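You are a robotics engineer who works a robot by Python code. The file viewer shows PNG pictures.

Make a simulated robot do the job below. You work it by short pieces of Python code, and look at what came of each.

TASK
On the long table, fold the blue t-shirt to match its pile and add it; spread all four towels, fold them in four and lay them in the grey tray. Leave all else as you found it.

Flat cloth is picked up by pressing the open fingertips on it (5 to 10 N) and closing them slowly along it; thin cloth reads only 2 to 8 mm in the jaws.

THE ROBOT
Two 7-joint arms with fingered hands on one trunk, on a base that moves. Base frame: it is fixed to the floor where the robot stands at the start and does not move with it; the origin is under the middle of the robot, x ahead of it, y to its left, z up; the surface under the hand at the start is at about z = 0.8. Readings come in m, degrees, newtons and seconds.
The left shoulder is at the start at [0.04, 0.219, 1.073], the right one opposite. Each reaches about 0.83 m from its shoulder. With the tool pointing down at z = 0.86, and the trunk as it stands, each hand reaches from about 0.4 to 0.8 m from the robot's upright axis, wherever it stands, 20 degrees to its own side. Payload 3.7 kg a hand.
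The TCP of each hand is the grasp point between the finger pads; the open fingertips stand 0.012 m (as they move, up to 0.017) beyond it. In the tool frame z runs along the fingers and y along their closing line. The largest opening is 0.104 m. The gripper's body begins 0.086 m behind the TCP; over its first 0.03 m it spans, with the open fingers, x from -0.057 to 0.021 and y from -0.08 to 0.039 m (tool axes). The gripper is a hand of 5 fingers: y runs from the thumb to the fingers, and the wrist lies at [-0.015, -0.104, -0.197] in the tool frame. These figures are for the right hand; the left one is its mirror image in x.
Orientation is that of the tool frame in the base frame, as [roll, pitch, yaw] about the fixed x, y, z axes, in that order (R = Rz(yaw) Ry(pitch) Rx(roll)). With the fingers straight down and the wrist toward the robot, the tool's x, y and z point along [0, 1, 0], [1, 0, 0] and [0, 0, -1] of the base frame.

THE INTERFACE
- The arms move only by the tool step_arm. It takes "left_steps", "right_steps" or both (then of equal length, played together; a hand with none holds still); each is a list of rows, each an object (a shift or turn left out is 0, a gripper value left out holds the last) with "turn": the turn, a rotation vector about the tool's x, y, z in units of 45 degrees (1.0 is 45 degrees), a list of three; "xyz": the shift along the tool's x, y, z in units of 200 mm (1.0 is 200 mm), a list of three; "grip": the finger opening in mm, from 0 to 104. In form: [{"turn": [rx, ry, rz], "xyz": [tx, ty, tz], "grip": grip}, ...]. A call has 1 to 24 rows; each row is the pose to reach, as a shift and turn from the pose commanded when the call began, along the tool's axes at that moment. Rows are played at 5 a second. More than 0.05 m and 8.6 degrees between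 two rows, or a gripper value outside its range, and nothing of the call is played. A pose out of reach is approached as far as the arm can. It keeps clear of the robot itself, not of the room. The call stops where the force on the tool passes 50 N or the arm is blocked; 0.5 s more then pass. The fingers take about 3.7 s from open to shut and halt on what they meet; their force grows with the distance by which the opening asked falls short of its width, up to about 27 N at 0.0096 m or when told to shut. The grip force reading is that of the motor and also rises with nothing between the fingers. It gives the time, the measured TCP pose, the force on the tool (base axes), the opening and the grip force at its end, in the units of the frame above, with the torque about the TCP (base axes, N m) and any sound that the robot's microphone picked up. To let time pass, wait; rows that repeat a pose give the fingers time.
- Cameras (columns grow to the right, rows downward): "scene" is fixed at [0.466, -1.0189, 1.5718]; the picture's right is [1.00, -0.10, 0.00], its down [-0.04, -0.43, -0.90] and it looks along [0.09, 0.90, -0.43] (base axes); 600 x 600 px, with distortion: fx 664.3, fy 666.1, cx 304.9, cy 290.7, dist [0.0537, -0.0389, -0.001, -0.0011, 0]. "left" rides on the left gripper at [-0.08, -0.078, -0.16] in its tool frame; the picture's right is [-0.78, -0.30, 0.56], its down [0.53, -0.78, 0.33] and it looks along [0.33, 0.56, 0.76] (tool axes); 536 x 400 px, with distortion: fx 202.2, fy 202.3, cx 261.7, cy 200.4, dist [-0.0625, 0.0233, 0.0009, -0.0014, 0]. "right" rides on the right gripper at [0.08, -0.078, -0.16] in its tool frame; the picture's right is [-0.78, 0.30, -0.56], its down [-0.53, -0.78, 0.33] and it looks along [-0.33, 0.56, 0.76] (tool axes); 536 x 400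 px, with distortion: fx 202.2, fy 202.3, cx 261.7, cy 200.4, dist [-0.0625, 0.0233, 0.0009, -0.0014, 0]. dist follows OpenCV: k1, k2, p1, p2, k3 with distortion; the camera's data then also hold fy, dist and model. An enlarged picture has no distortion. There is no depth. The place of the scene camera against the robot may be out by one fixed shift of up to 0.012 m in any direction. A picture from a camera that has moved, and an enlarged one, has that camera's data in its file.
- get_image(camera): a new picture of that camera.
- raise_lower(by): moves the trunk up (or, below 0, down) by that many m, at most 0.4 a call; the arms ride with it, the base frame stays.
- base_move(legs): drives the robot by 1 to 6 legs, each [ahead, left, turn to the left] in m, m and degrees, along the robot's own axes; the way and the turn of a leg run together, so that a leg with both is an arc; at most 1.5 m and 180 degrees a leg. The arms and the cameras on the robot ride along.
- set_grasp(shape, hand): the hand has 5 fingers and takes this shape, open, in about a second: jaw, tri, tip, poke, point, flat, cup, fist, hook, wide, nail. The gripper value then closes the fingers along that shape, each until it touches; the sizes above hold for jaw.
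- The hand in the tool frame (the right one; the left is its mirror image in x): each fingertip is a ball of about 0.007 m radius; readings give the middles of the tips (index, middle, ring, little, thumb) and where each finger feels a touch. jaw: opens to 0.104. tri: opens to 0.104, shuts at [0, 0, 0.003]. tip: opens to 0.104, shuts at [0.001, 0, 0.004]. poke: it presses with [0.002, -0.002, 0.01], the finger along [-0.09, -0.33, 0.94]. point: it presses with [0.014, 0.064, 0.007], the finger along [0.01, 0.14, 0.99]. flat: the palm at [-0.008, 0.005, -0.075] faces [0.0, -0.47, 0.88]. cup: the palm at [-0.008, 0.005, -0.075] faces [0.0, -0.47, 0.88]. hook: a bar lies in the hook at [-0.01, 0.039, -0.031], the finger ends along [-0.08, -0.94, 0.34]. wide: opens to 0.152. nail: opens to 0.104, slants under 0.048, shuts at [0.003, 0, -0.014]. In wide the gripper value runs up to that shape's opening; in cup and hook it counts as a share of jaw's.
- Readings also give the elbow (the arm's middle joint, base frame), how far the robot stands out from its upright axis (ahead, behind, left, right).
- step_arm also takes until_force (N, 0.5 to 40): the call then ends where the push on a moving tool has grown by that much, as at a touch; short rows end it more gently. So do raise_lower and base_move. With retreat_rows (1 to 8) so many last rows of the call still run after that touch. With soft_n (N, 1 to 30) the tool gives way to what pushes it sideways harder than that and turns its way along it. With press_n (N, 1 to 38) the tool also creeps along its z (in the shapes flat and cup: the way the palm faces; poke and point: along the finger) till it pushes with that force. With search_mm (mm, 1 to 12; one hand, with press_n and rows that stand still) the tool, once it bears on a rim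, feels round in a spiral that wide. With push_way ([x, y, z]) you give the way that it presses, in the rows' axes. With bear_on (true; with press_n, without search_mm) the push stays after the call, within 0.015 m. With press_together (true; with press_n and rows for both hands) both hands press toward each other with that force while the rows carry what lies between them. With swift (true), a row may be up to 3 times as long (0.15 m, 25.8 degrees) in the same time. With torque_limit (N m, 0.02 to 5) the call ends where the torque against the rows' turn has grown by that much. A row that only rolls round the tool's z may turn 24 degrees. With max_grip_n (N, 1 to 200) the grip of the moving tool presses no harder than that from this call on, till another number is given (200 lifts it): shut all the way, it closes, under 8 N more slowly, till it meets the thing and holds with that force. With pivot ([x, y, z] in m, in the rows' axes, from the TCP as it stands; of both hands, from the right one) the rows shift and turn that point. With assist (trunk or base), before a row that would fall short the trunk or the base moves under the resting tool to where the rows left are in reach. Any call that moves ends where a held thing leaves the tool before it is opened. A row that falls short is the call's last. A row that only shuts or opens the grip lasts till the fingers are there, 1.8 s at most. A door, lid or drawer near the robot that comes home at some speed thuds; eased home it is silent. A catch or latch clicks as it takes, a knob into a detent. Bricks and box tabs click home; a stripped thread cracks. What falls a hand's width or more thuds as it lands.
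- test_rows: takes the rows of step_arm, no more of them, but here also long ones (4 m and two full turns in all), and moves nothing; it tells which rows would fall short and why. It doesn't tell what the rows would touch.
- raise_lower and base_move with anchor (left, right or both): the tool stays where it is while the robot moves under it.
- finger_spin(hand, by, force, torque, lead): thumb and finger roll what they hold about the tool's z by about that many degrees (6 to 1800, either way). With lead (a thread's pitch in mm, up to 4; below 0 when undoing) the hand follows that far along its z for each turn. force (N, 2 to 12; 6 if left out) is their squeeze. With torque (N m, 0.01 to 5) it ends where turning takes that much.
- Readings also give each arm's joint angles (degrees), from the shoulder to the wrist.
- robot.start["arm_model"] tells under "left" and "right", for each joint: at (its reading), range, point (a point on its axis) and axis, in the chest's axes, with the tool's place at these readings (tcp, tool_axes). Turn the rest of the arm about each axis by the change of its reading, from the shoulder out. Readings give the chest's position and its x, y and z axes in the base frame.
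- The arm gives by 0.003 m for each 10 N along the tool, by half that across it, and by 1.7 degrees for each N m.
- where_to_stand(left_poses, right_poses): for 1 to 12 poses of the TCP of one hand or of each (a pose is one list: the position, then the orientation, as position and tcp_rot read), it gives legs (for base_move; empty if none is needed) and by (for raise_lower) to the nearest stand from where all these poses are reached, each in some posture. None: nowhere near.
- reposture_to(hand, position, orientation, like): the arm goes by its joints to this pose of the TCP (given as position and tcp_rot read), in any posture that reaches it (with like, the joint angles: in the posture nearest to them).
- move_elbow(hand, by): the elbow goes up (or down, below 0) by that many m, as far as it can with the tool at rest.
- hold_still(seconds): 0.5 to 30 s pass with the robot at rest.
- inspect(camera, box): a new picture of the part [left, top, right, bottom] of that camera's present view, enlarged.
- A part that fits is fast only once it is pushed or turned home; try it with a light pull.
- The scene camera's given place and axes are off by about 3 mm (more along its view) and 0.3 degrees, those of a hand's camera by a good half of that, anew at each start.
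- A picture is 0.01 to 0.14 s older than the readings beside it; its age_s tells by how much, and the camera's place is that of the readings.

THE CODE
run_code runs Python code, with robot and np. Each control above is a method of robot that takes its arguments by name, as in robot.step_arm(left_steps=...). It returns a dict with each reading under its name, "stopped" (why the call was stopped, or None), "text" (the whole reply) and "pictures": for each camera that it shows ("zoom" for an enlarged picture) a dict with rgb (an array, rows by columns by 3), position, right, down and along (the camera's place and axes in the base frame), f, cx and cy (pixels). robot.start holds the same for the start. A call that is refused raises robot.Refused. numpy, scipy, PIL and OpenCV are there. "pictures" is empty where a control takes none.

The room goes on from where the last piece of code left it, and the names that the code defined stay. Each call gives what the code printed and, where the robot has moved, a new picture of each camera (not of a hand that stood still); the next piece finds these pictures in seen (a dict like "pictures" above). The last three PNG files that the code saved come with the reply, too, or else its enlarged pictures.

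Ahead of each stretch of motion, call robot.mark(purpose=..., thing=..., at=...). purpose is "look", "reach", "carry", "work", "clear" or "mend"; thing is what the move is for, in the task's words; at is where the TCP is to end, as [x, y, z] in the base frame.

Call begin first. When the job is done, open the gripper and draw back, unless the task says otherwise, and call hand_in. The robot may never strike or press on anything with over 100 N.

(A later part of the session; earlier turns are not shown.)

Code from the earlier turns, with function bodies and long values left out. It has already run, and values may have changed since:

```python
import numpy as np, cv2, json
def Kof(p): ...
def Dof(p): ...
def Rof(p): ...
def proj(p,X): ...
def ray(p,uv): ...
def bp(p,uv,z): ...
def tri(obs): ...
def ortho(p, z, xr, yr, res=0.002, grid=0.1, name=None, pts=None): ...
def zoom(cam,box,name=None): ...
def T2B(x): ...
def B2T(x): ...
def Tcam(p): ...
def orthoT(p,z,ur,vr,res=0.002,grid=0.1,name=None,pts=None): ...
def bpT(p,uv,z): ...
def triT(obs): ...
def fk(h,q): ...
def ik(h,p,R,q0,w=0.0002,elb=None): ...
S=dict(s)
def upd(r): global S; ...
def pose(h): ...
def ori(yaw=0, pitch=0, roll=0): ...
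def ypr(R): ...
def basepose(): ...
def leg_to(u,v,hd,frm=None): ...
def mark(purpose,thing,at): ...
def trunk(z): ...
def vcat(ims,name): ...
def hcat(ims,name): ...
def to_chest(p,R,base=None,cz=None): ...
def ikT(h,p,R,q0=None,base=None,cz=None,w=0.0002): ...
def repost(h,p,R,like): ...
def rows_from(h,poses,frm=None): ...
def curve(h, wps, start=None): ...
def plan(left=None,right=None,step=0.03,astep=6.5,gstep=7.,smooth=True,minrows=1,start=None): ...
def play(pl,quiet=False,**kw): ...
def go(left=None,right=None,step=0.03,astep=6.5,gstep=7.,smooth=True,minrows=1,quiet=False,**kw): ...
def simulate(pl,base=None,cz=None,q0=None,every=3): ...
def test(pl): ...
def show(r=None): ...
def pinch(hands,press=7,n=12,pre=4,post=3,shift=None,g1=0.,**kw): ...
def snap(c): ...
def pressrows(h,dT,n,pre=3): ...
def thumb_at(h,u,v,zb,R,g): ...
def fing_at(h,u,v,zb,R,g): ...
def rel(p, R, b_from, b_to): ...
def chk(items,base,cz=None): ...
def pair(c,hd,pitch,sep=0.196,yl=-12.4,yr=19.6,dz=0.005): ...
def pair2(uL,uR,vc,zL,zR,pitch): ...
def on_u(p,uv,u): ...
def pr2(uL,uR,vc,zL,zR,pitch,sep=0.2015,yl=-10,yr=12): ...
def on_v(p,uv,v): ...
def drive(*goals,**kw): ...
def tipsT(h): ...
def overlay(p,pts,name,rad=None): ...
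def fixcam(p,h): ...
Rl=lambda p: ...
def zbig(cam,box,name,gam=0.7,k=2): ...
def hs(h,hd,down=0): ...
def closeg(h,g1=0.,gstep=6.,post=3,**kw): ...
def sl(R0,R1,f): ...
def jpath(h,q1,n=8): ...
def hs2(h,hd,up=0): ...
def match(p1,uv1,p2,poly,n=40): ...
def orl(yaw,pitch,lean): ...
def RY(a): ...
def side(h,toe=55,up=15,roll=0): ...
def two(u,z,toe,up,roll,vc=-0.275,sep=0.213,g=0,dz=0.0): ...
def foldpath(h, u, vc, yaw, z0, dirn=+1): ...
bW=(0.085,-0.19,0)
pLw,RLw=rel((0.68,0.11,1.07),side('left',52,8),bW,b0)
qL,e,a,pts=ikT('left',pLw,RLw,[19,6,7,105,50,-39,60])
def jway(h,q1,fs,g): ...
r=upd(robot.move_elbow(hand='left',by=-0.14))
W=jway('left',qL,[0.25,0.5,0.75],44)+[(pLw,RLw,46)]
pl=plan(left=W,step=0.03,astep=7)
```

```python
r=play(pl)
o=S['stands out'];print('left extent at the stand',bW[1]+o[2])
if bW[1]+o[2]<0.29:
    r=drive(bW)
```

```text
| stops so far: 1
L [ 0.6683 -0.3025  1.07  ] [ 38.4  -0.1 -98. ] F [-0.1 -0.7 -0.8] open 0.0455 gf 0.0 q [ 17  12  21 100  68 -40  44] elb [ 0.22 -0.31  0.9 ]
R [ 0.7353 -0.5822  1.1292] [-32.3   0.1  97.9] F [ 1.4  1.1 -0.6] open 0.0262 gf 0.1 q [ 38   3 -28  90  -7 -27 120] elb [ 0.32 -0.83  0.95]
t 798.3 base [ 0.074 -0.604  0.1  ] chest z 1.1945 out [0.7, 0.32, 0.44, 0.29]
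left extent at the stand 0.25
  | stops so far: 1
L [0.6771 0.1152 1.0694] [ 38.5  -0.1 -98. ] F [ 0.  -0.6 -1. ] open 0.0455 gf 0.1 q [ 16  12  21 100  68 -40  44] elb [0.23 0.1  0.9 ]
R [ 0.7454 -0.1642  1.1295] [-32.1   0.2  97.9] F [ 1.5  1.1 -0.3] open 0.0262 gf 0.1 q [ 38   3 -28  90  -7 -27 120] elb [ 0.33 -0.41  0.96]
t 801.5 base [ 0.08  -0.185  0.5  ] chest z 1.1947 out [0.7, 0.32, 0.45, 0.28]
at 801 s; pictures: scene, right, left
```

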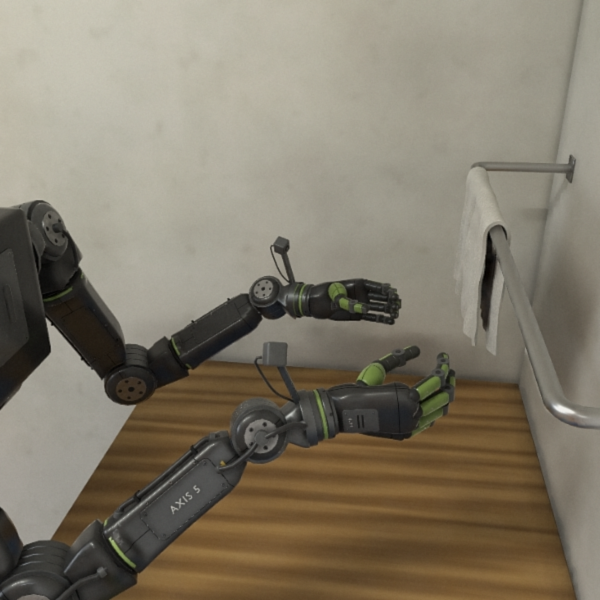

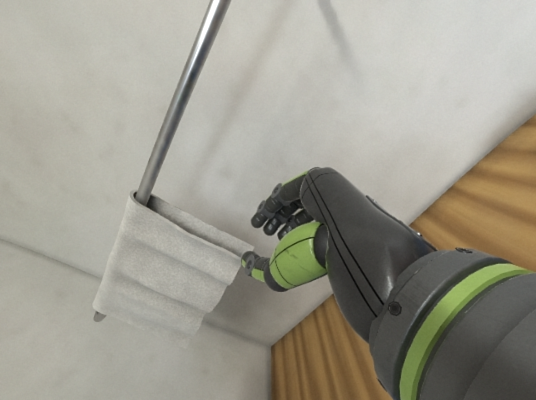

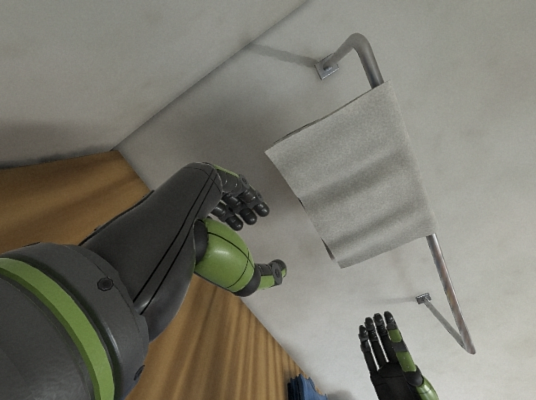

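```python
zs=zbig('scene',[390,280,520,410],'a.png',k=1.5)
zl=zbig('left',[240,110,420,360],'b.png',k=2)
zr=zbig('right',[150,210,290,350],'c.png',k=1.8)
T=tipsT('right');print(T)
print(np.round(proj(zs,T2B(T))*1.5))
```

```text
[[ 0.7628 -0.1718  1.1359]
 [ 0.7645 -0.1699  1.1193]
 [ 0.764  -0.1712  1.103 ]
 [ 0.7603 -0.1812  1.0856]
 [ 0.7305 -0.1514  1.1299]]
[[359. 635.]
 [359. 709.]
 [349. 790.]
 [322. 902.]
 [170. 589.]]
at 801 s; pictures: a.png, b.png, c.png
```

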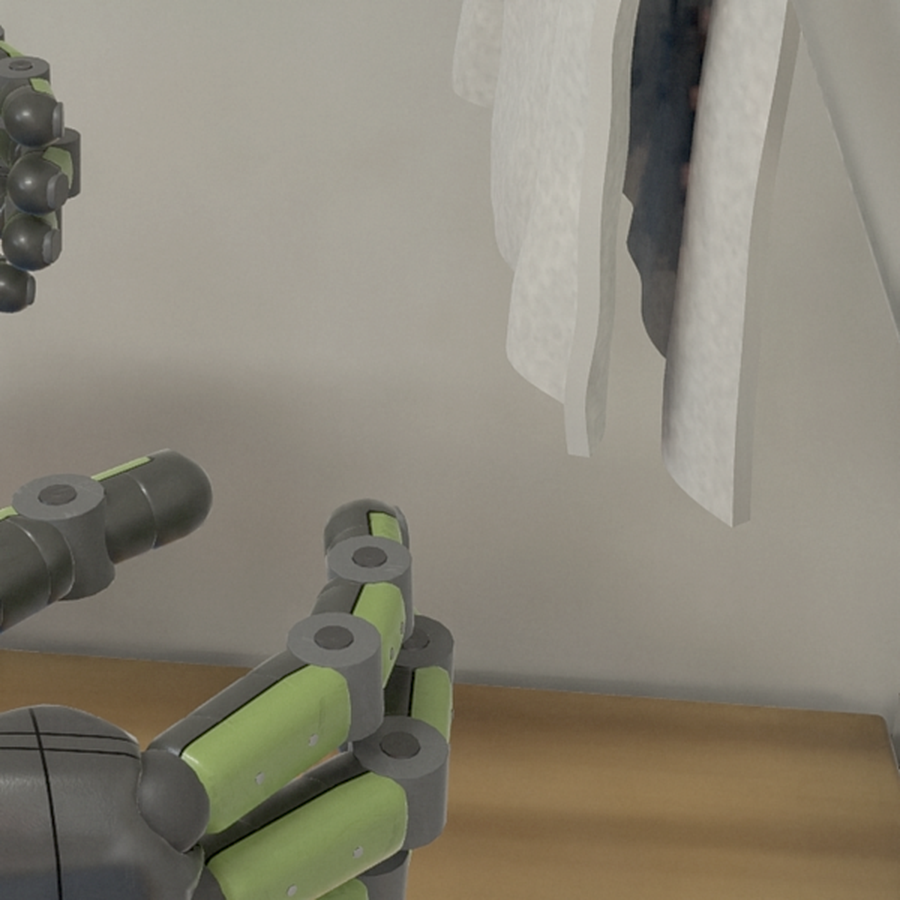

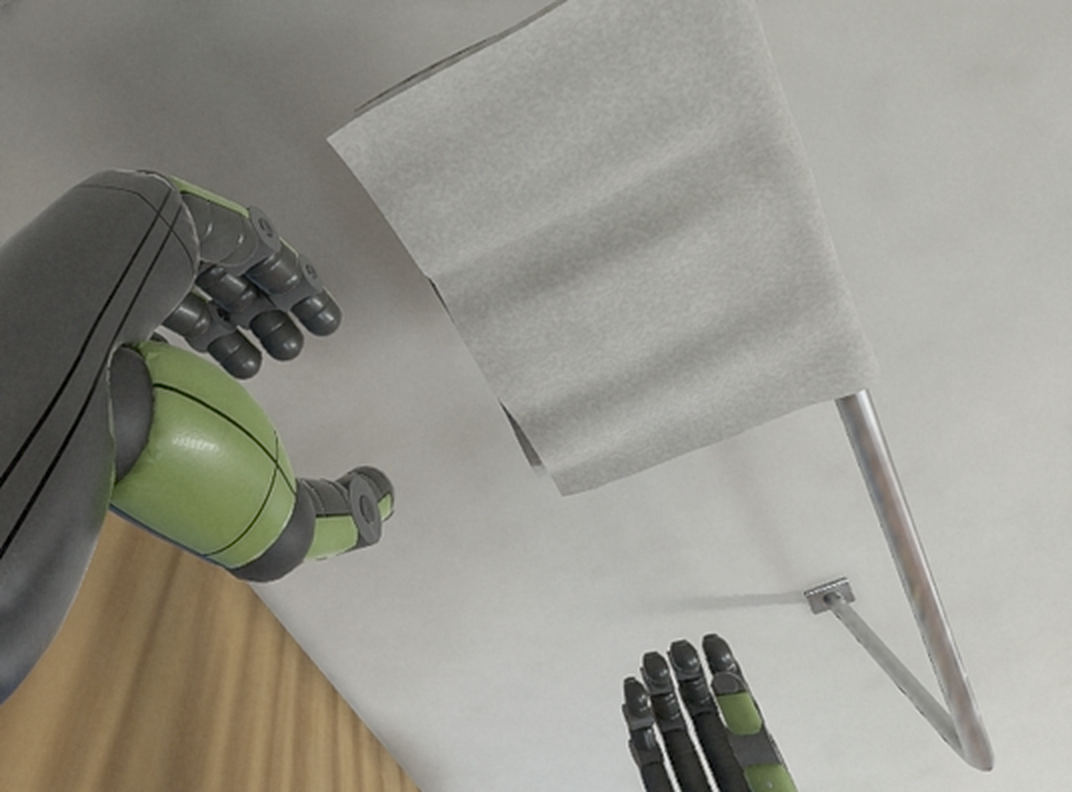

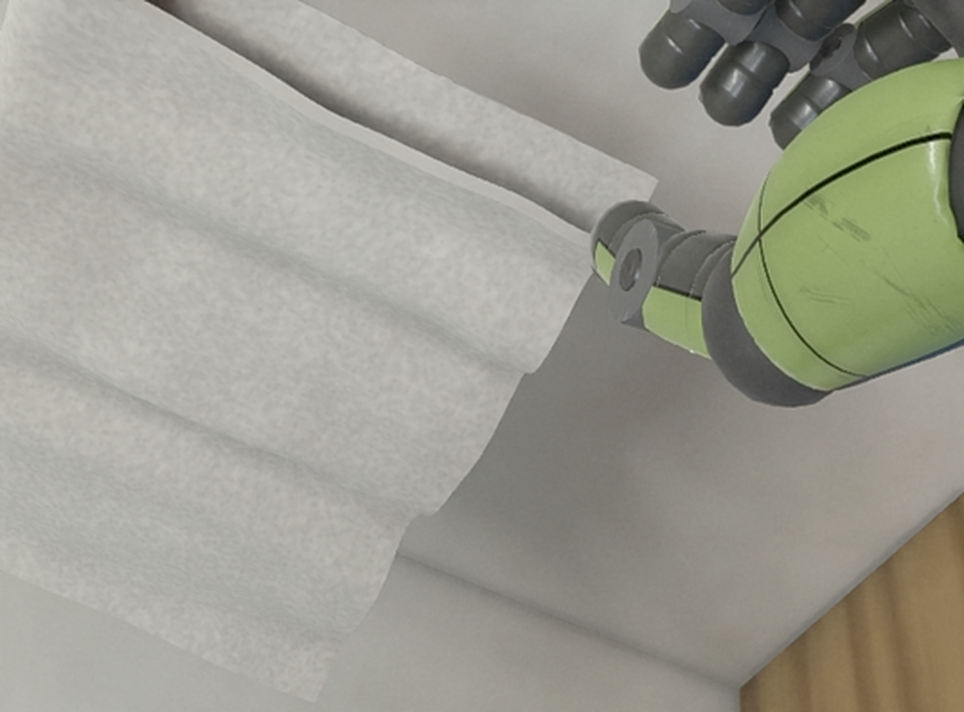

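```python
off=np.array([4,-95])
print('FR',triT([(zs,(np.array([578,455])-off)/1.5),(zl,np.array([562,495])/2)]))
print('BR',triT([(zs,(np.array([741,524])-off)/1.5),(zr,np.array([656,180])/1.8)]))
print('FL',triT([(zl,np.array([328,139])/2),(zr,np.array([318,700])/1.8)]))
print('tips via L',triT([(zs,(np.array([366,540])-off)/1.5),(zl,np.array([715,648])/2)]),T[0])
print('front edge',np.round(on_v(zs,(np.array([[578,455],[577,350],[588,250],[595,120]])-off)/1.5,-0.083),4).tolist())
print('front inner',np.round(on_v(zs,(np.array([[604,420],[612,300]])-off)/1.5,-0.065),4).tolist())
print('back edge',np.round(on_v(zs,(np.array([[741,524],[745,380],[760,220]])-off)/1.5,-0.085),4).tolist())
print('back inner',np.round(on_v(zs,(np.array([[663,460],[668,350]])-off)/1.5,-0.05),4).tolist())
print('front bulge',np.round(on_v(zs,(np.array([[507,355],[515,280]])-off)/1.5,-0.02),4).tolist())
```

```text
FR (array([ 0.812 , -0.0802,  1.1046]), [0.0022, 0.0022])
BR (array([ 0.8432, -0.0834,  1.0909]), [0.0004, 0.0004])
FL (array([0.8012, 0.1701, 1.0918]), [0.0068, 0.0068])
tips via L (array([ 0.7641, -0.1721,  1.1374]), [0.0013, 0.0013]) [ 0.7628 -0.1718  1.1359]
front edge [[0.8107, -0.083, 1.104], [0.8081, -0.083, 1.1272], [0.8078, -0.083, 1.1491], [0.8062, -0.083, 1.1768]]
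front inner [[0.8175, -0.065, 1.1018], [0.8161, -0.065, 1.1289]]
back edge [[0.8428, -0.085, 1.0923], [0.8397, -0.085, 1.1243], [0.8383, -0.085, 1.1589]]
back inner [[0.8324, -0.05, 1.0848], [0.8305, -0.05, 1.1102]]
front bulge [[0.8031, -0.02, 1.0898], [0.803, -0.02, 1.1076]]
at 801 s; pictures: none, as the robot has not moved
```

```python
RR=side('right',58,8);RL=side('left',57,8)
mark('reach','white towel',(0.804,-0.056,1.126))
pl=plan(left=[((0.735,0.13,1.062),side('left',55,8),46),((0.785,0.143,1.06),RL,44)],right=[((0.79,-0.135,1.127),RR,29),((0.8035,-0.106,1.126),RR,29)],step=0.016)
simulate(pl);r=play(pl)
zl0=zl
zs=zbig('scene',[430,270,530,370],'a.png',k=1.5)
zl=zbig('left',[220,120,340,240],'b.png',k=1.5)
T=tipsT('right');print(T)
print(np.round(proj(zs,T2B(T))*1.5))
```

```text
l 0 [0.688 0.118 1.068] [ 19  11  20  96  69 -40  41] elb [0.24 0.11 0.91] 
l 3 [0.741 0.132 1.062] [ 30  13  20  78  78 -43  28] elb [0.29 0.12 0.94] 
l 6 [0.785 0.143 1.06 ] [ 40  14  21  60  83 -45  16] elb [0.33 0.12 0.97] 
r 0 [ 0.756 -0.159  1.129] [ 39   2 -28  86  -7 -25 120] elb [ 0.34 -0.4   0.96] 
r 3 [ 0.792 -0.132  1.127] [ 45  -4 -27  72 -10 -19 120] elb [ 0.36 -0.37  0.98] 
r 6 [ 0.804 -0.106  1.126] [ 47  -9 -24  65 -14 -16 120] elb [ 0.36 -0.34  1.  ] 
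  | stops so far: 1
L [0.7852 0.1423 1.0598] [ 33.2  -0.  -97.8] F [ 0.  -0.6 -1.1] open 0.0451 gf 0.1 q [ 39  16  18  62  85 -44  18] elb [0.33 0.13 0.97]
R [ 0.8036 -0.1078  1.1262] [-32.3   0.2  98. ] F [ 1.6  0.8 -0.7] open 0.0308 gf 0.1 q [ 49  -6 -31  66 -23 -19 135] elb [ 0.37 -0.36  1.  ]
t 803.9 base [ 0.08  -0.185  0.5  ] chest z 1.1947 out [0.76, 0.32, 0.48, 0.28]
[[ 0.8239 -0.1162  1.1332]
 [ 0.8238 -0.115   1.1156]
 [ 0.8243 -0.1165  1.1001]
 [ 0.8205 -0.1258  1.0815]
 [ 0.7856 -0.0933  1.127 ]]
[[ 524.  755.]
 [ 508.  856.]
 [ 499.  954.]
 [ 464. 1096.]
 [ 234.  694.]]
at 804 s; pictures: scene, right, left, a.png, b.png
```

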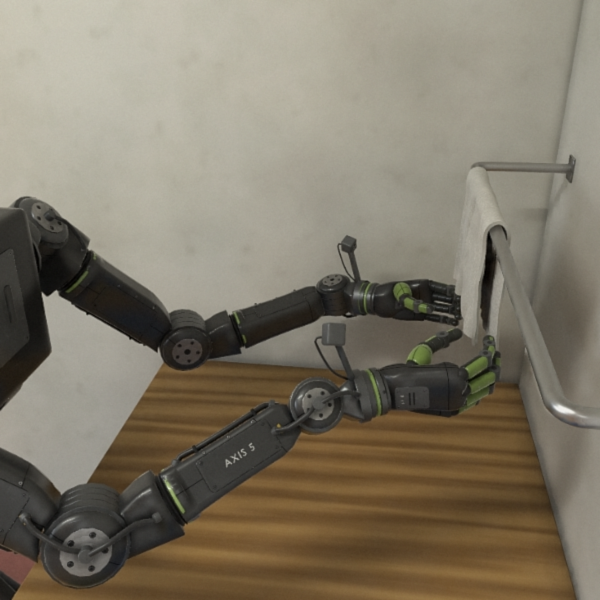

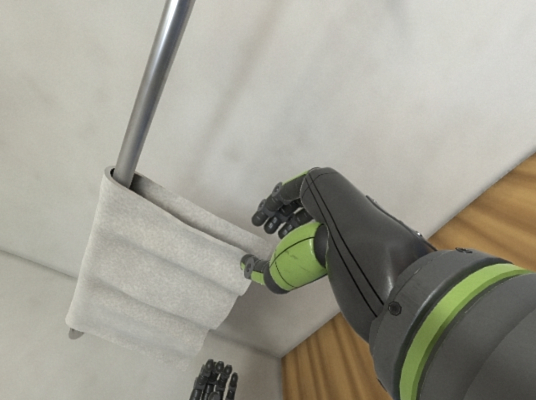

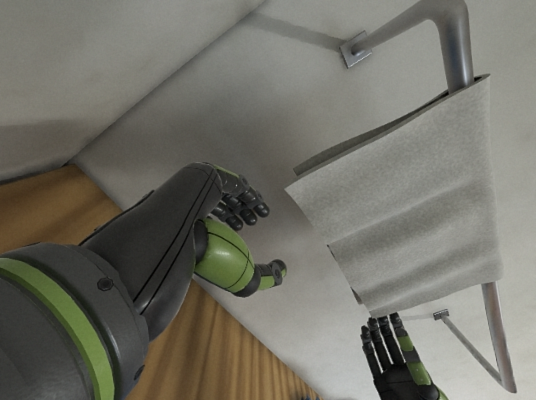

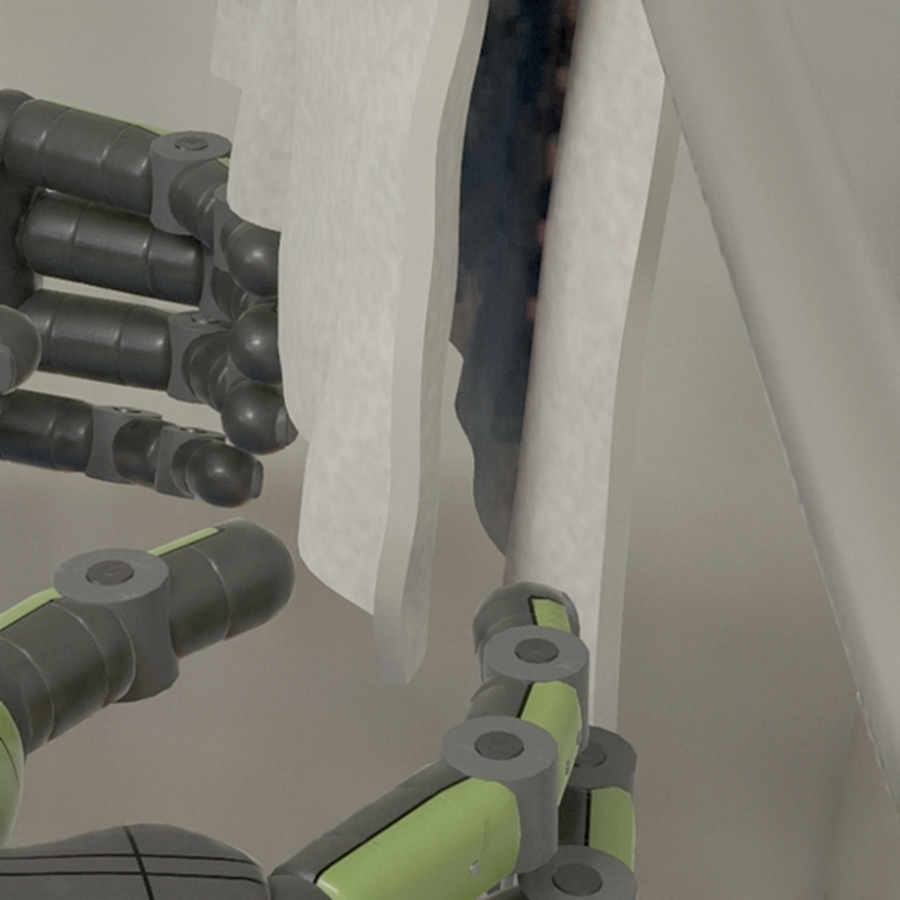

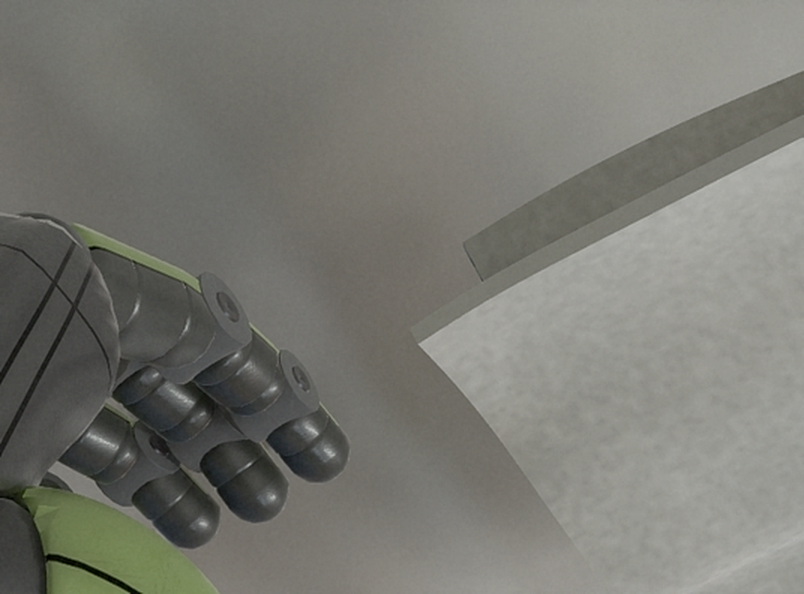

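```python
off=np.array([526,632])-proj(zs,T2B(T[:1]))[0]*1.5;print(off)
for k in (0,1,4):
    print(k,np.round(proj(zs,T2B(np.array([[T[k,0],v_,T[k,2]] for v_ in (-0.083,-0.062,-0.042)])))*1.5+off).tolist())
print('FL',triT([(zl0,np.array([328,139])/2),(zl,np.array([419,343])/1.5)]))
print('BL',triT([(zl0,np.array([354,111])/2),(zl,np.array([464,245])/1.5)]))
TL=tipsT('left');print(TL, np.round(proj(zs,T2B(TL))*1.5))
offL=np.array([262,258])-proj(zs,T2B(TL[:1]))[0]*1.5;print(offL)
print('FL scene',triT([(zs,(np.array([211,72])-offL)/1.5),(zl,np.array([419,343])/1.5)]))
```

```text
[   2.368  -123.4163]
0 [[502.0, 517.0], [487.0, 449.0], [474.0, 386.0]]
1 [[487.0, 620.0], [473.0, 550.0], [461.0, 486.0]]
4 [[232.0, 536.0], [224.0, 467.0], [216.0, 405.0]]
FL (array([0.7962, 0.1719, 1.0982]), [0.0007, 0.0007])
BL (array([0.8262, 0.1736, 1.1136]), [0.0006, 0.0006])
[[0.8113 0.156  1.0663]
 [0.812  0.1549 1.0498]
 [0.8125 0.156  1.0333]
 [0.8083 0.1648 1.0164]
 [0.7619 0.1234 1.0596]] [[258. 321.]
 [254. 403.]
 [248. 477.]
 [214. 532.]
 [ -6. 416.]]
[  3.7584 -63.4326]
FL scene (array([0.7998, 0.1705, 1.0973]), [0.0002, 0.0002])
at 804 s; pictures: none, as the robot has not moved
```

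```python
print(np.round(bpT(zl,np.array([[419,343],[470,402],[520,470],[560,530],[600,590]])/1.5,1.0982),4))
print(np.round(bpT(zl0,np.array([[328,139],[350,168],[380,207],[410,250],[430,278]])/2,1.0982),4))
r=go(right=[((0.8035,-0.057,1.126),RR,29)],step=0.008,quiet=True)
zs=zbig('scene',[430,270,530,370],'a.png',k=1.5)
zr=zbig('right',[200,180,320,300],'c.png',k=1.5)
```

```text
[[0.7904 0.1743 1.0982]
 [0.8112 0.1485 1.0982]
 [0.8252 0.1198 1.0982]
 [0.8309 0.096  1.0982]
 [0.8372 0.0691 1.0982]]
[[0.8039 0.1711 1.0982]
 [0.8239 0.151  1.0982]
 [0.8594 0.1171 1.0982]
 [0.8876 0.0762 1.0982]
 [0.9134 0.0428 1.0982]]
at 806 s; pictures: scene, right, a.png, c.png
```

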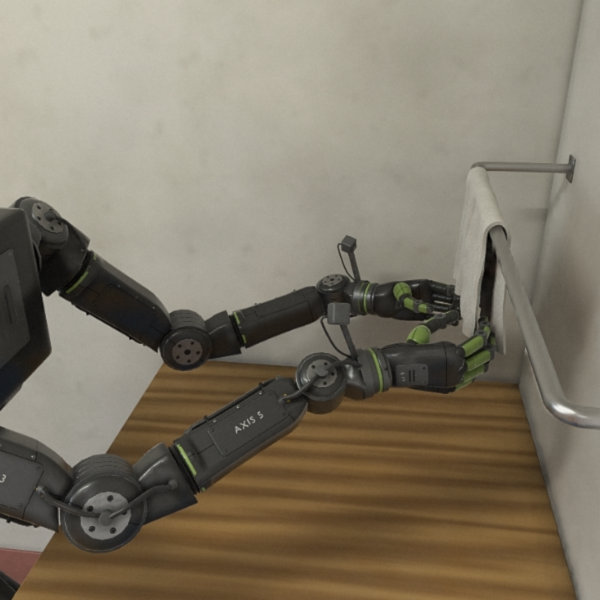

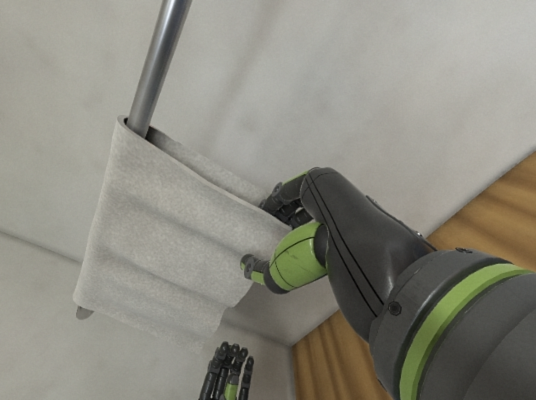

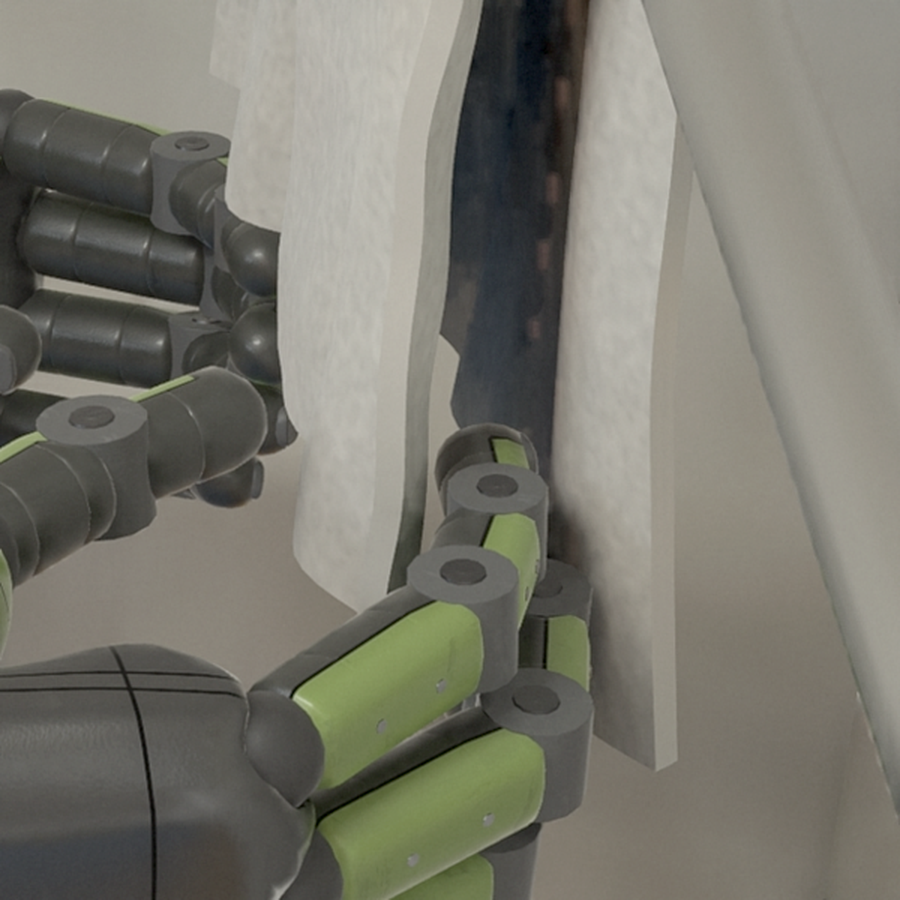

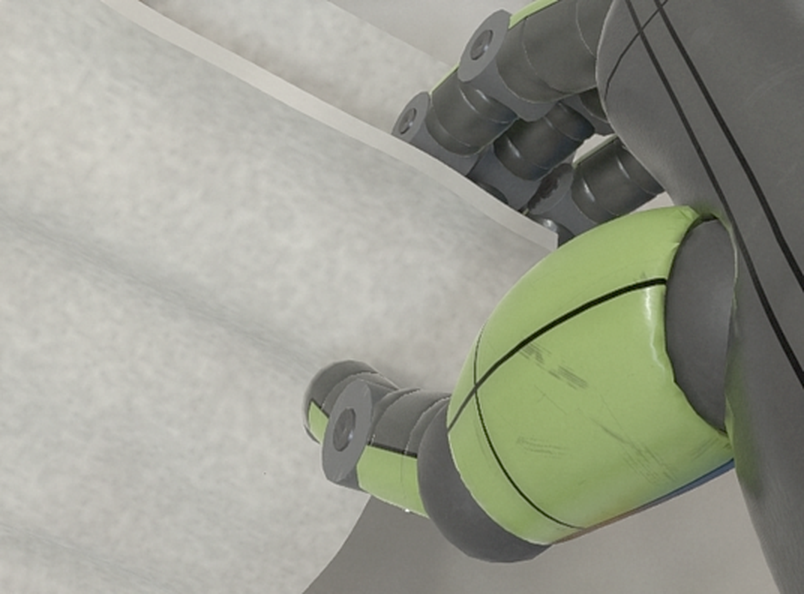

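```python
r=closeg('right',0.,max_grip_n=14);print(S['right_opening'],S['right_finger_force'])
mark('work','white towel',(0.76,-0.062,1.133))
r=go(right=[((0.76,-0.062,1.133),side('right',58,8,8),0)],step=0.012)
zs=zbig('scene',[410,260,510,360],'a.png',k=1.5)
zl=zbig('left',[240,150,380,290],'b.png',k=1.5)
zr=zbig('right',[160,280,280,400],'c.png',k=1.5,gam=1.2)
```

```text
0.0095 13.4
  | stops so far: 1
L [0.785  0.1423 1.0599] [ 33.2  -0.  -97.8] F [-0.1 -0.4 -0.8] open 0.0451 gf 0.0 q [ 39  16  18  62  85 -44  18] elb [0.33 0.13 0.97]
R [ 0.7598 -0.063   1.1331] [-32.2  -7.   93.9] F [1.1 1.3 0.1] open 0.0091 gf 13.9 q [ 54  -1 -48  77 -16 -40 148] elb [ 0.39 -0.38  1.02]
t 810.8 base [ 0.08  -0.185  0.5  ] chest z 1.1945 out [0.75, 0.32, 0.48, 0.28]
at 811 s; pictures: scene, right, a.png, b.png, c.png
```

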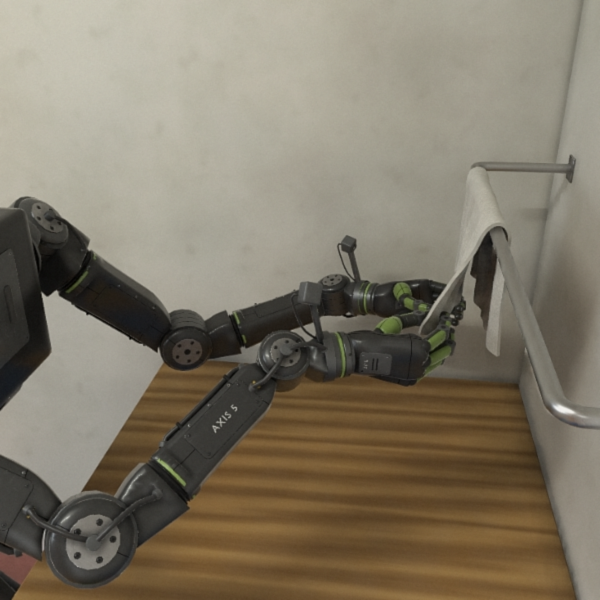

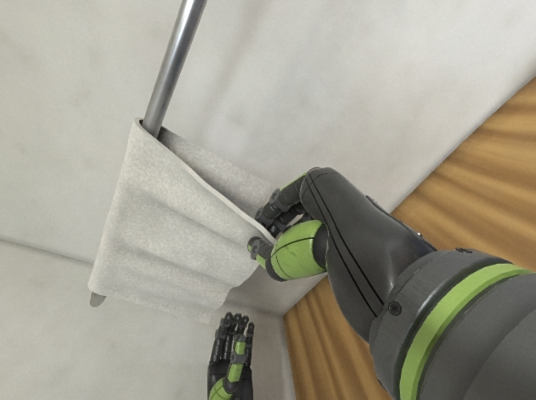

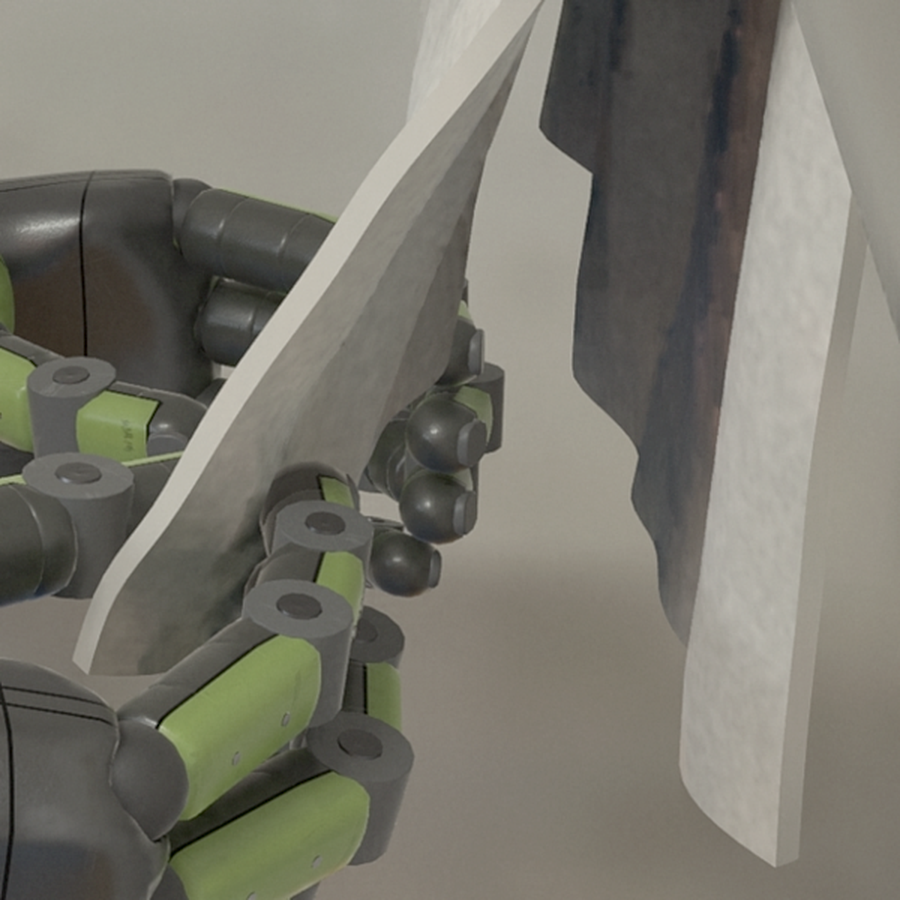

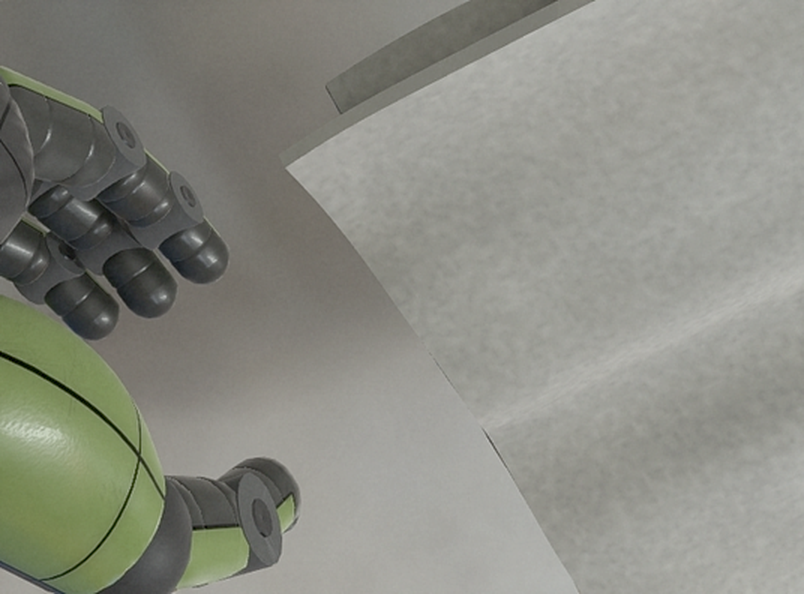

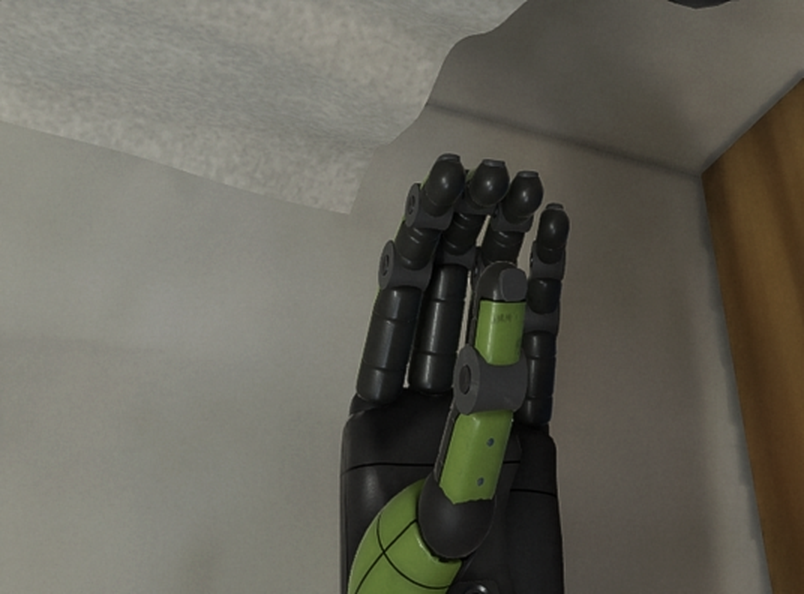

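```python
mark('reach','white towel',(0.79,0.145,1.119))
r=go(left=[((0.799,0.144,1.079),RL,44),((0.799,0.144,1.095),RL,44),((0.791,0.144,1.103),RL,44),((0.788,0.145,1.119),RL,44)],step=0.008)
zs=zbig('scene',[410,240,510,340],'a.png',k=1.5)
zl=zbig('left',[200,150,340,290],'b.png',k=1.5)
zr=zbig('right',[160,280,280,400],'c.png',k=1.5,gam=1.2)
```

```text
| stops so far: 1
L [0.7874 0.1453 1.1201] [ 32.7  -0.1 -97.9] F [-0.3 -0.6 -1. ] open 0.0451 gf 0.0 q [ 43  19  15  67  79 -44  30] elb [0.34 0.14 0.99]
R [ 0.7601 -0.0627  1.1332] [-32.1  -7.   93.9] F [ 1.   1.3 -0.7] open 0.0091 gf 15.1 q [ 54  -1 -48  77 -16 -40 148] elb [ 0.39 -0.38  1.02]
t 814.3 base [ 0.08  -0.185  0.5  ] chest z 1.1945 out [0.75, 0.32, 0.5, 0.28]
at 814 s; pictures: scene, left, a.png, b.png, c.png
```

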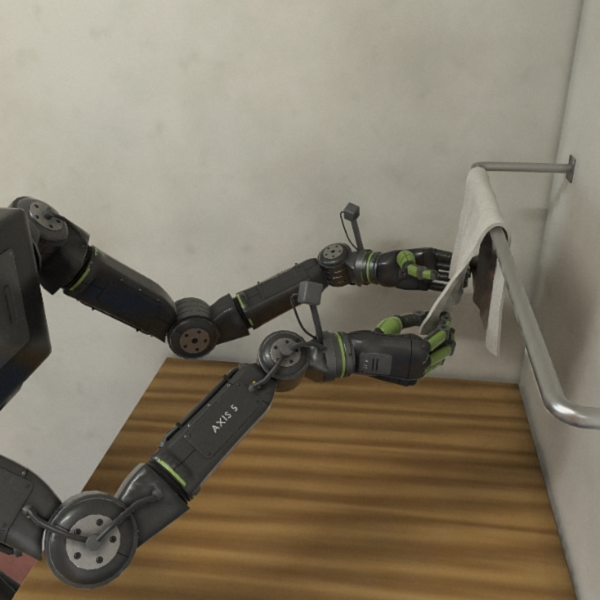

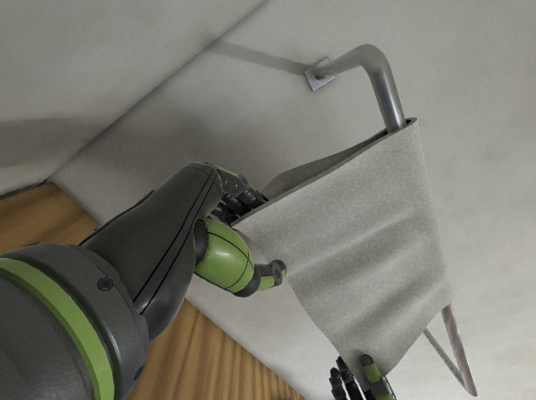

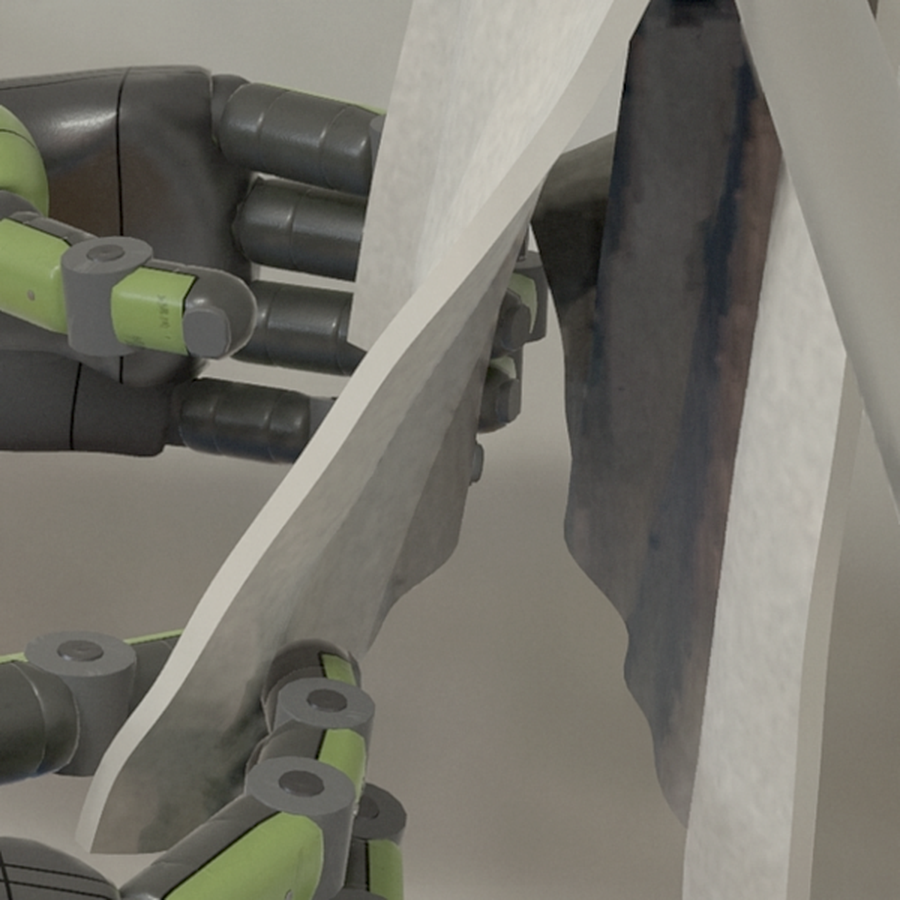

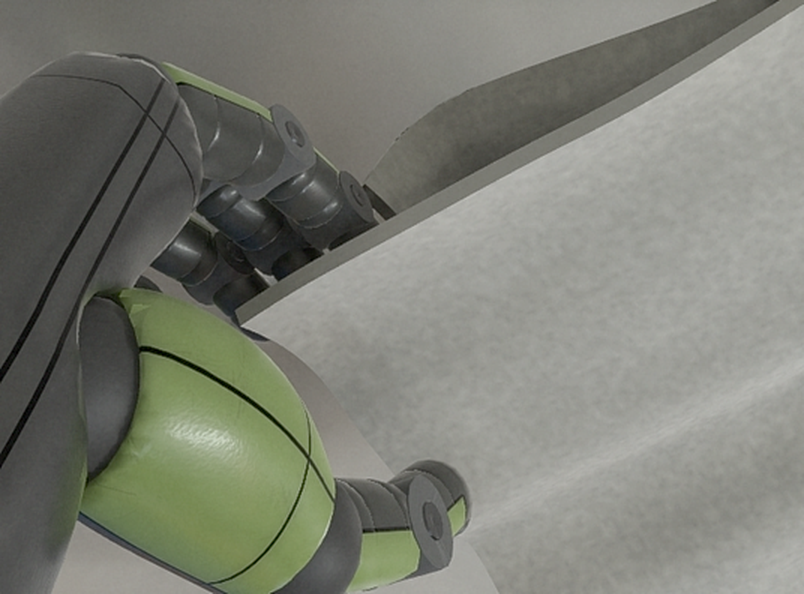

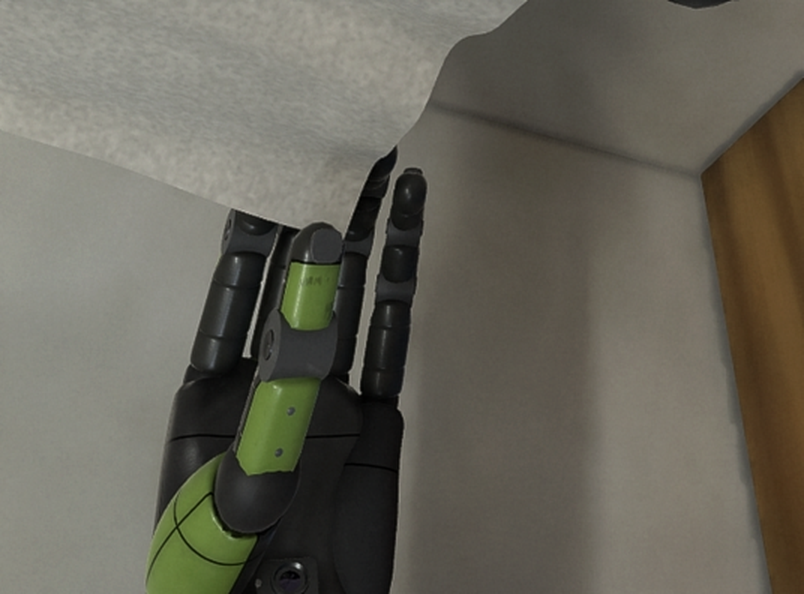

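```python
r=closeg('left',0.,max_grip_n=14);print(S['left_opening'],S['left_finger_force'])
zl=zbig('left',[200,150,340,290],'b.png',k=1.5)
print(np.linalg.norm(pose('left')[0]-pose('right')[0]))
W=[two(0.725,1.168,56,8,14,vc=0.02,sep=0.21)]
pl=plan(left=[w[0] for w in W],right=[w[1] for w in W],step=0.016);simulate(pl,every=2)
b2=(-0.04,-0.30,0)
for k,h in enumerate(['left','right']):
    q=np.array(S[h+'_joint angles'])
    for (p,R,g) in pl[h]: q=ikT(h,p,R,q)[0]
    for w in [two(0.57,1.19,55,8,25,vc=-0.13),two(0.53,1.205,55,8,35,vc=-0.17),two(0.58,1.205,55,5,43,vc=-0.22),two(0.645,1.18,55,2,52,vc=-0.24),two(0.48,1.015,55,0,68,vc=-0.24),two(0.297,0.826,55,0,82,vc=-0.24)]:
        q,e,a,pts=ikT(h,w[k][0],w[k][1],q,b2)
        print(h[0],np.round(w[k][0],3),np.round(q).astype(int),np.round(pts[3],2),round(e,4),round(a,1))
```

```text
0.0053 13.7
0.21006577541332147
l 0 [0.78  0.143 1.126] [ 42  19  14  70  75 -44  36] elb [0.33 0.15 0.99] 
l 2 [0.756 0.135 1.144] [ 39  20  13  81  63 -50  55] elb [0.32 0.15 0.98] 
l 4 [0.732 0.127 1.162] [ 39  22  13  90  54 -58  69] elb [0.32 0.16 0.98] 
l 5 [0.725 0.125 1.168] [ 39  22  13  93  53 -61  72] elb [0.32 0.16 0.98] 
r 0 [ 0.756 -0.065  1.137] [ 54   0 -48  78 -14 -41 147] elb [ 0.39 -0.39  1.02] 
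r 2 [ 0.743 -0.074  1.151] [ 54   2 -48  84 -10 -48 145] elb [ 0.39 -0.39  1.02] 
r 4 [ 0.729 -0.082  1.164] [ 55   3 -48  89  -6 -55 143] elb [ 0.39 -0.4   1.03] 
r 5 [ 0.725 -0.085  1.168] [ 56   3 -48  91  -5 -57 143] elb [ 0.39 -0.4   1.03] 
l [ 0.57  -0.024  1.19 ] [ 42  25   9 104  45 -78  91] [0.21 0.06 0.99] 0.0 0.0
l [ 0.53  -0.064  1.205] [ 48  25   4 112  43 -96 105] [0.23 0.06 1.02] 0.0 0.0
l [ 0.58  -0.114  1.205] [  60   19   -7   97   38 -100  107] [0.27 0.02 1.06] 0.0 0.0
l [ 0.645 -0.134  1.18 ] [ 72  14 -12  70  36 -97 101] [ 0.3  -0.01  1.12] 0.0 0.0
l [ 0.48  -0.134  1.015] [  43   33  -20  107   56 -104  123] [0.2  0.09 1.01] 0.0 0.0
l [ 0.297 -0.134  0.826] [  5  51 -27 126  55 -80 133] [0.04 0.16 0.99] 0.0 0.0
r [ 0.57  -0.236  1.19 ] [ 59   6 -43 102   9 -76 138] [ 0.28 -0.54  1.04] 0.0 0.0
r [ 0.53  -0.276  1.205] [ 61   9 -37 110  21 -93 138] [ 0.28 -0.55  1.06] 0.0 0.0
r [ 0.58  -0.326  1.205] [ 67  11 -30  96  33 -94 128] [ 0.3  -0.57  1.09] 0.0 0.0
r [ 0.645 -0.346  1.18 ] [ 75   8 -27  69  38 -91 115] [ 0.31 -0.55  1.13] 0.0 0.0
r [ 0.48  -0.346  1.015] [  49   21  -34  107   49 -103  136] [ 0.24 -0.62  1.01] 0.0 0.0
r [ 0.297 -0.346  0.826] [ 18  34 -46 125  41 -89 148] [ 0.1  -0.68  0.94] 0.0 0.0
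at 819 s; pictures: scene, left, b.png
```

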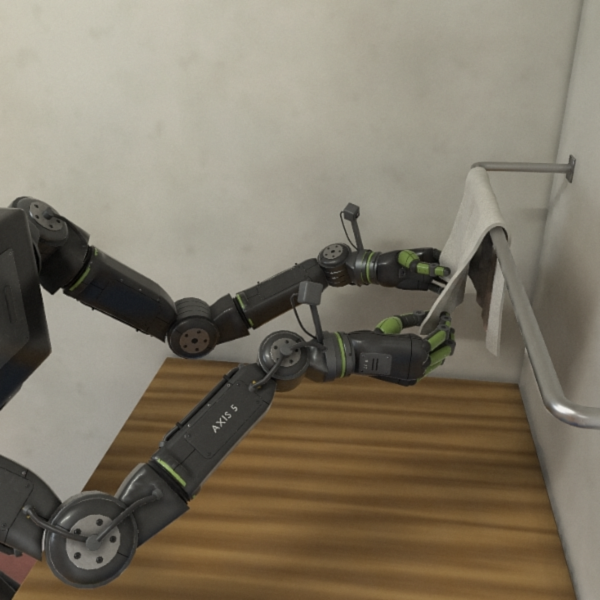

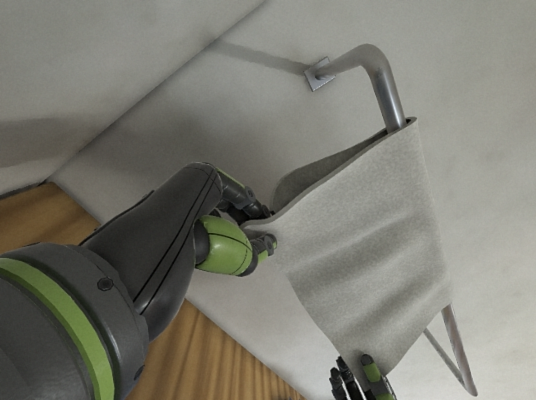

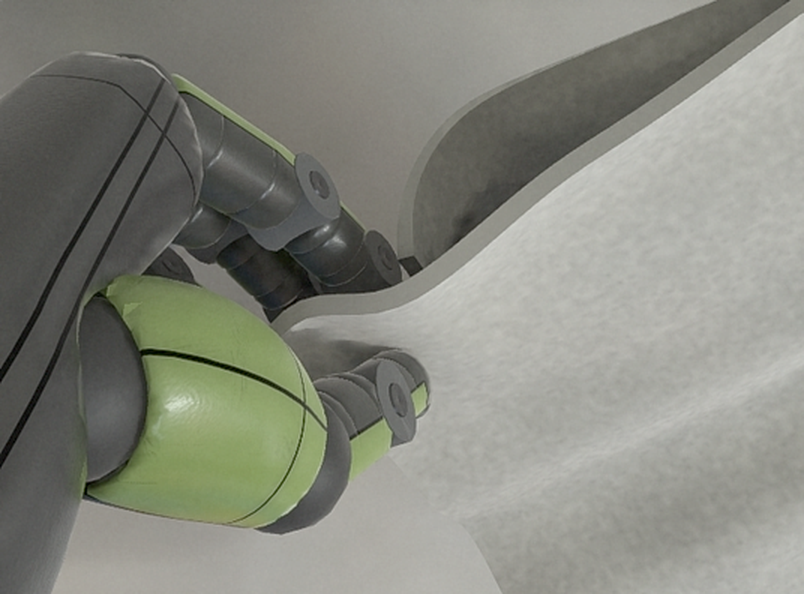

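```python
mark('carry','white towel',(0.53,-0.17,1.205))
r=play(pl)
if not r['stopped'] and S['stands out'][2]-0.185<0.32:
    r=drive(b2)
```

```text
| stops so far: 1
L [0.7247 0.1255 1.1678] [ 35.  -11.6 -90.4] F [-0.2 -0.5 -1. ] open 0.0053 gf 14.1 q [ 38  26  11  94  55 -58  74] elb [0.31 0.17 0.98]
R [ 0.7239 -0.0853  1.1682] [-34.8 -11.6  89.9] F [ 1.5  1.4 -0.4] open 0.0091 gf 14.0 q [ 56   3 -48  91  -6 -58 142] elb [ 0.39 -0.4   1.03]
t 820.3 base [ 0.08  -0.185  0.5  ] chest z 1.1946 out [0.67, 0.32, 0.47, 0.28]
  | stops so far: 1
L [0.6066 0.0053 1.1678] [ 34.3 -11.5 -90.4] F [-0.2 -0.4 -1.1] open 0.0053 gf 13.8 q [ 38  26  11  94  55 -58  74] elb [0.19 0.06 0.98]
R [ 0.604  -0.2057  1.1678] [-35.2 -11.6  89.9] F [ 1.3  1.4 -0.9] open 0.0091 gf 14.3 q [ 56   3 -48  91  -6 -58 142] elb [ 0.27 -0.52  1.03]
t 822.4 base [-0.037 -0.304 -0.2  ] chest z 1.1945 out [0.67, 0.32, 0.47, 0.28]
at 822 s; pictures: scene, right, left
```

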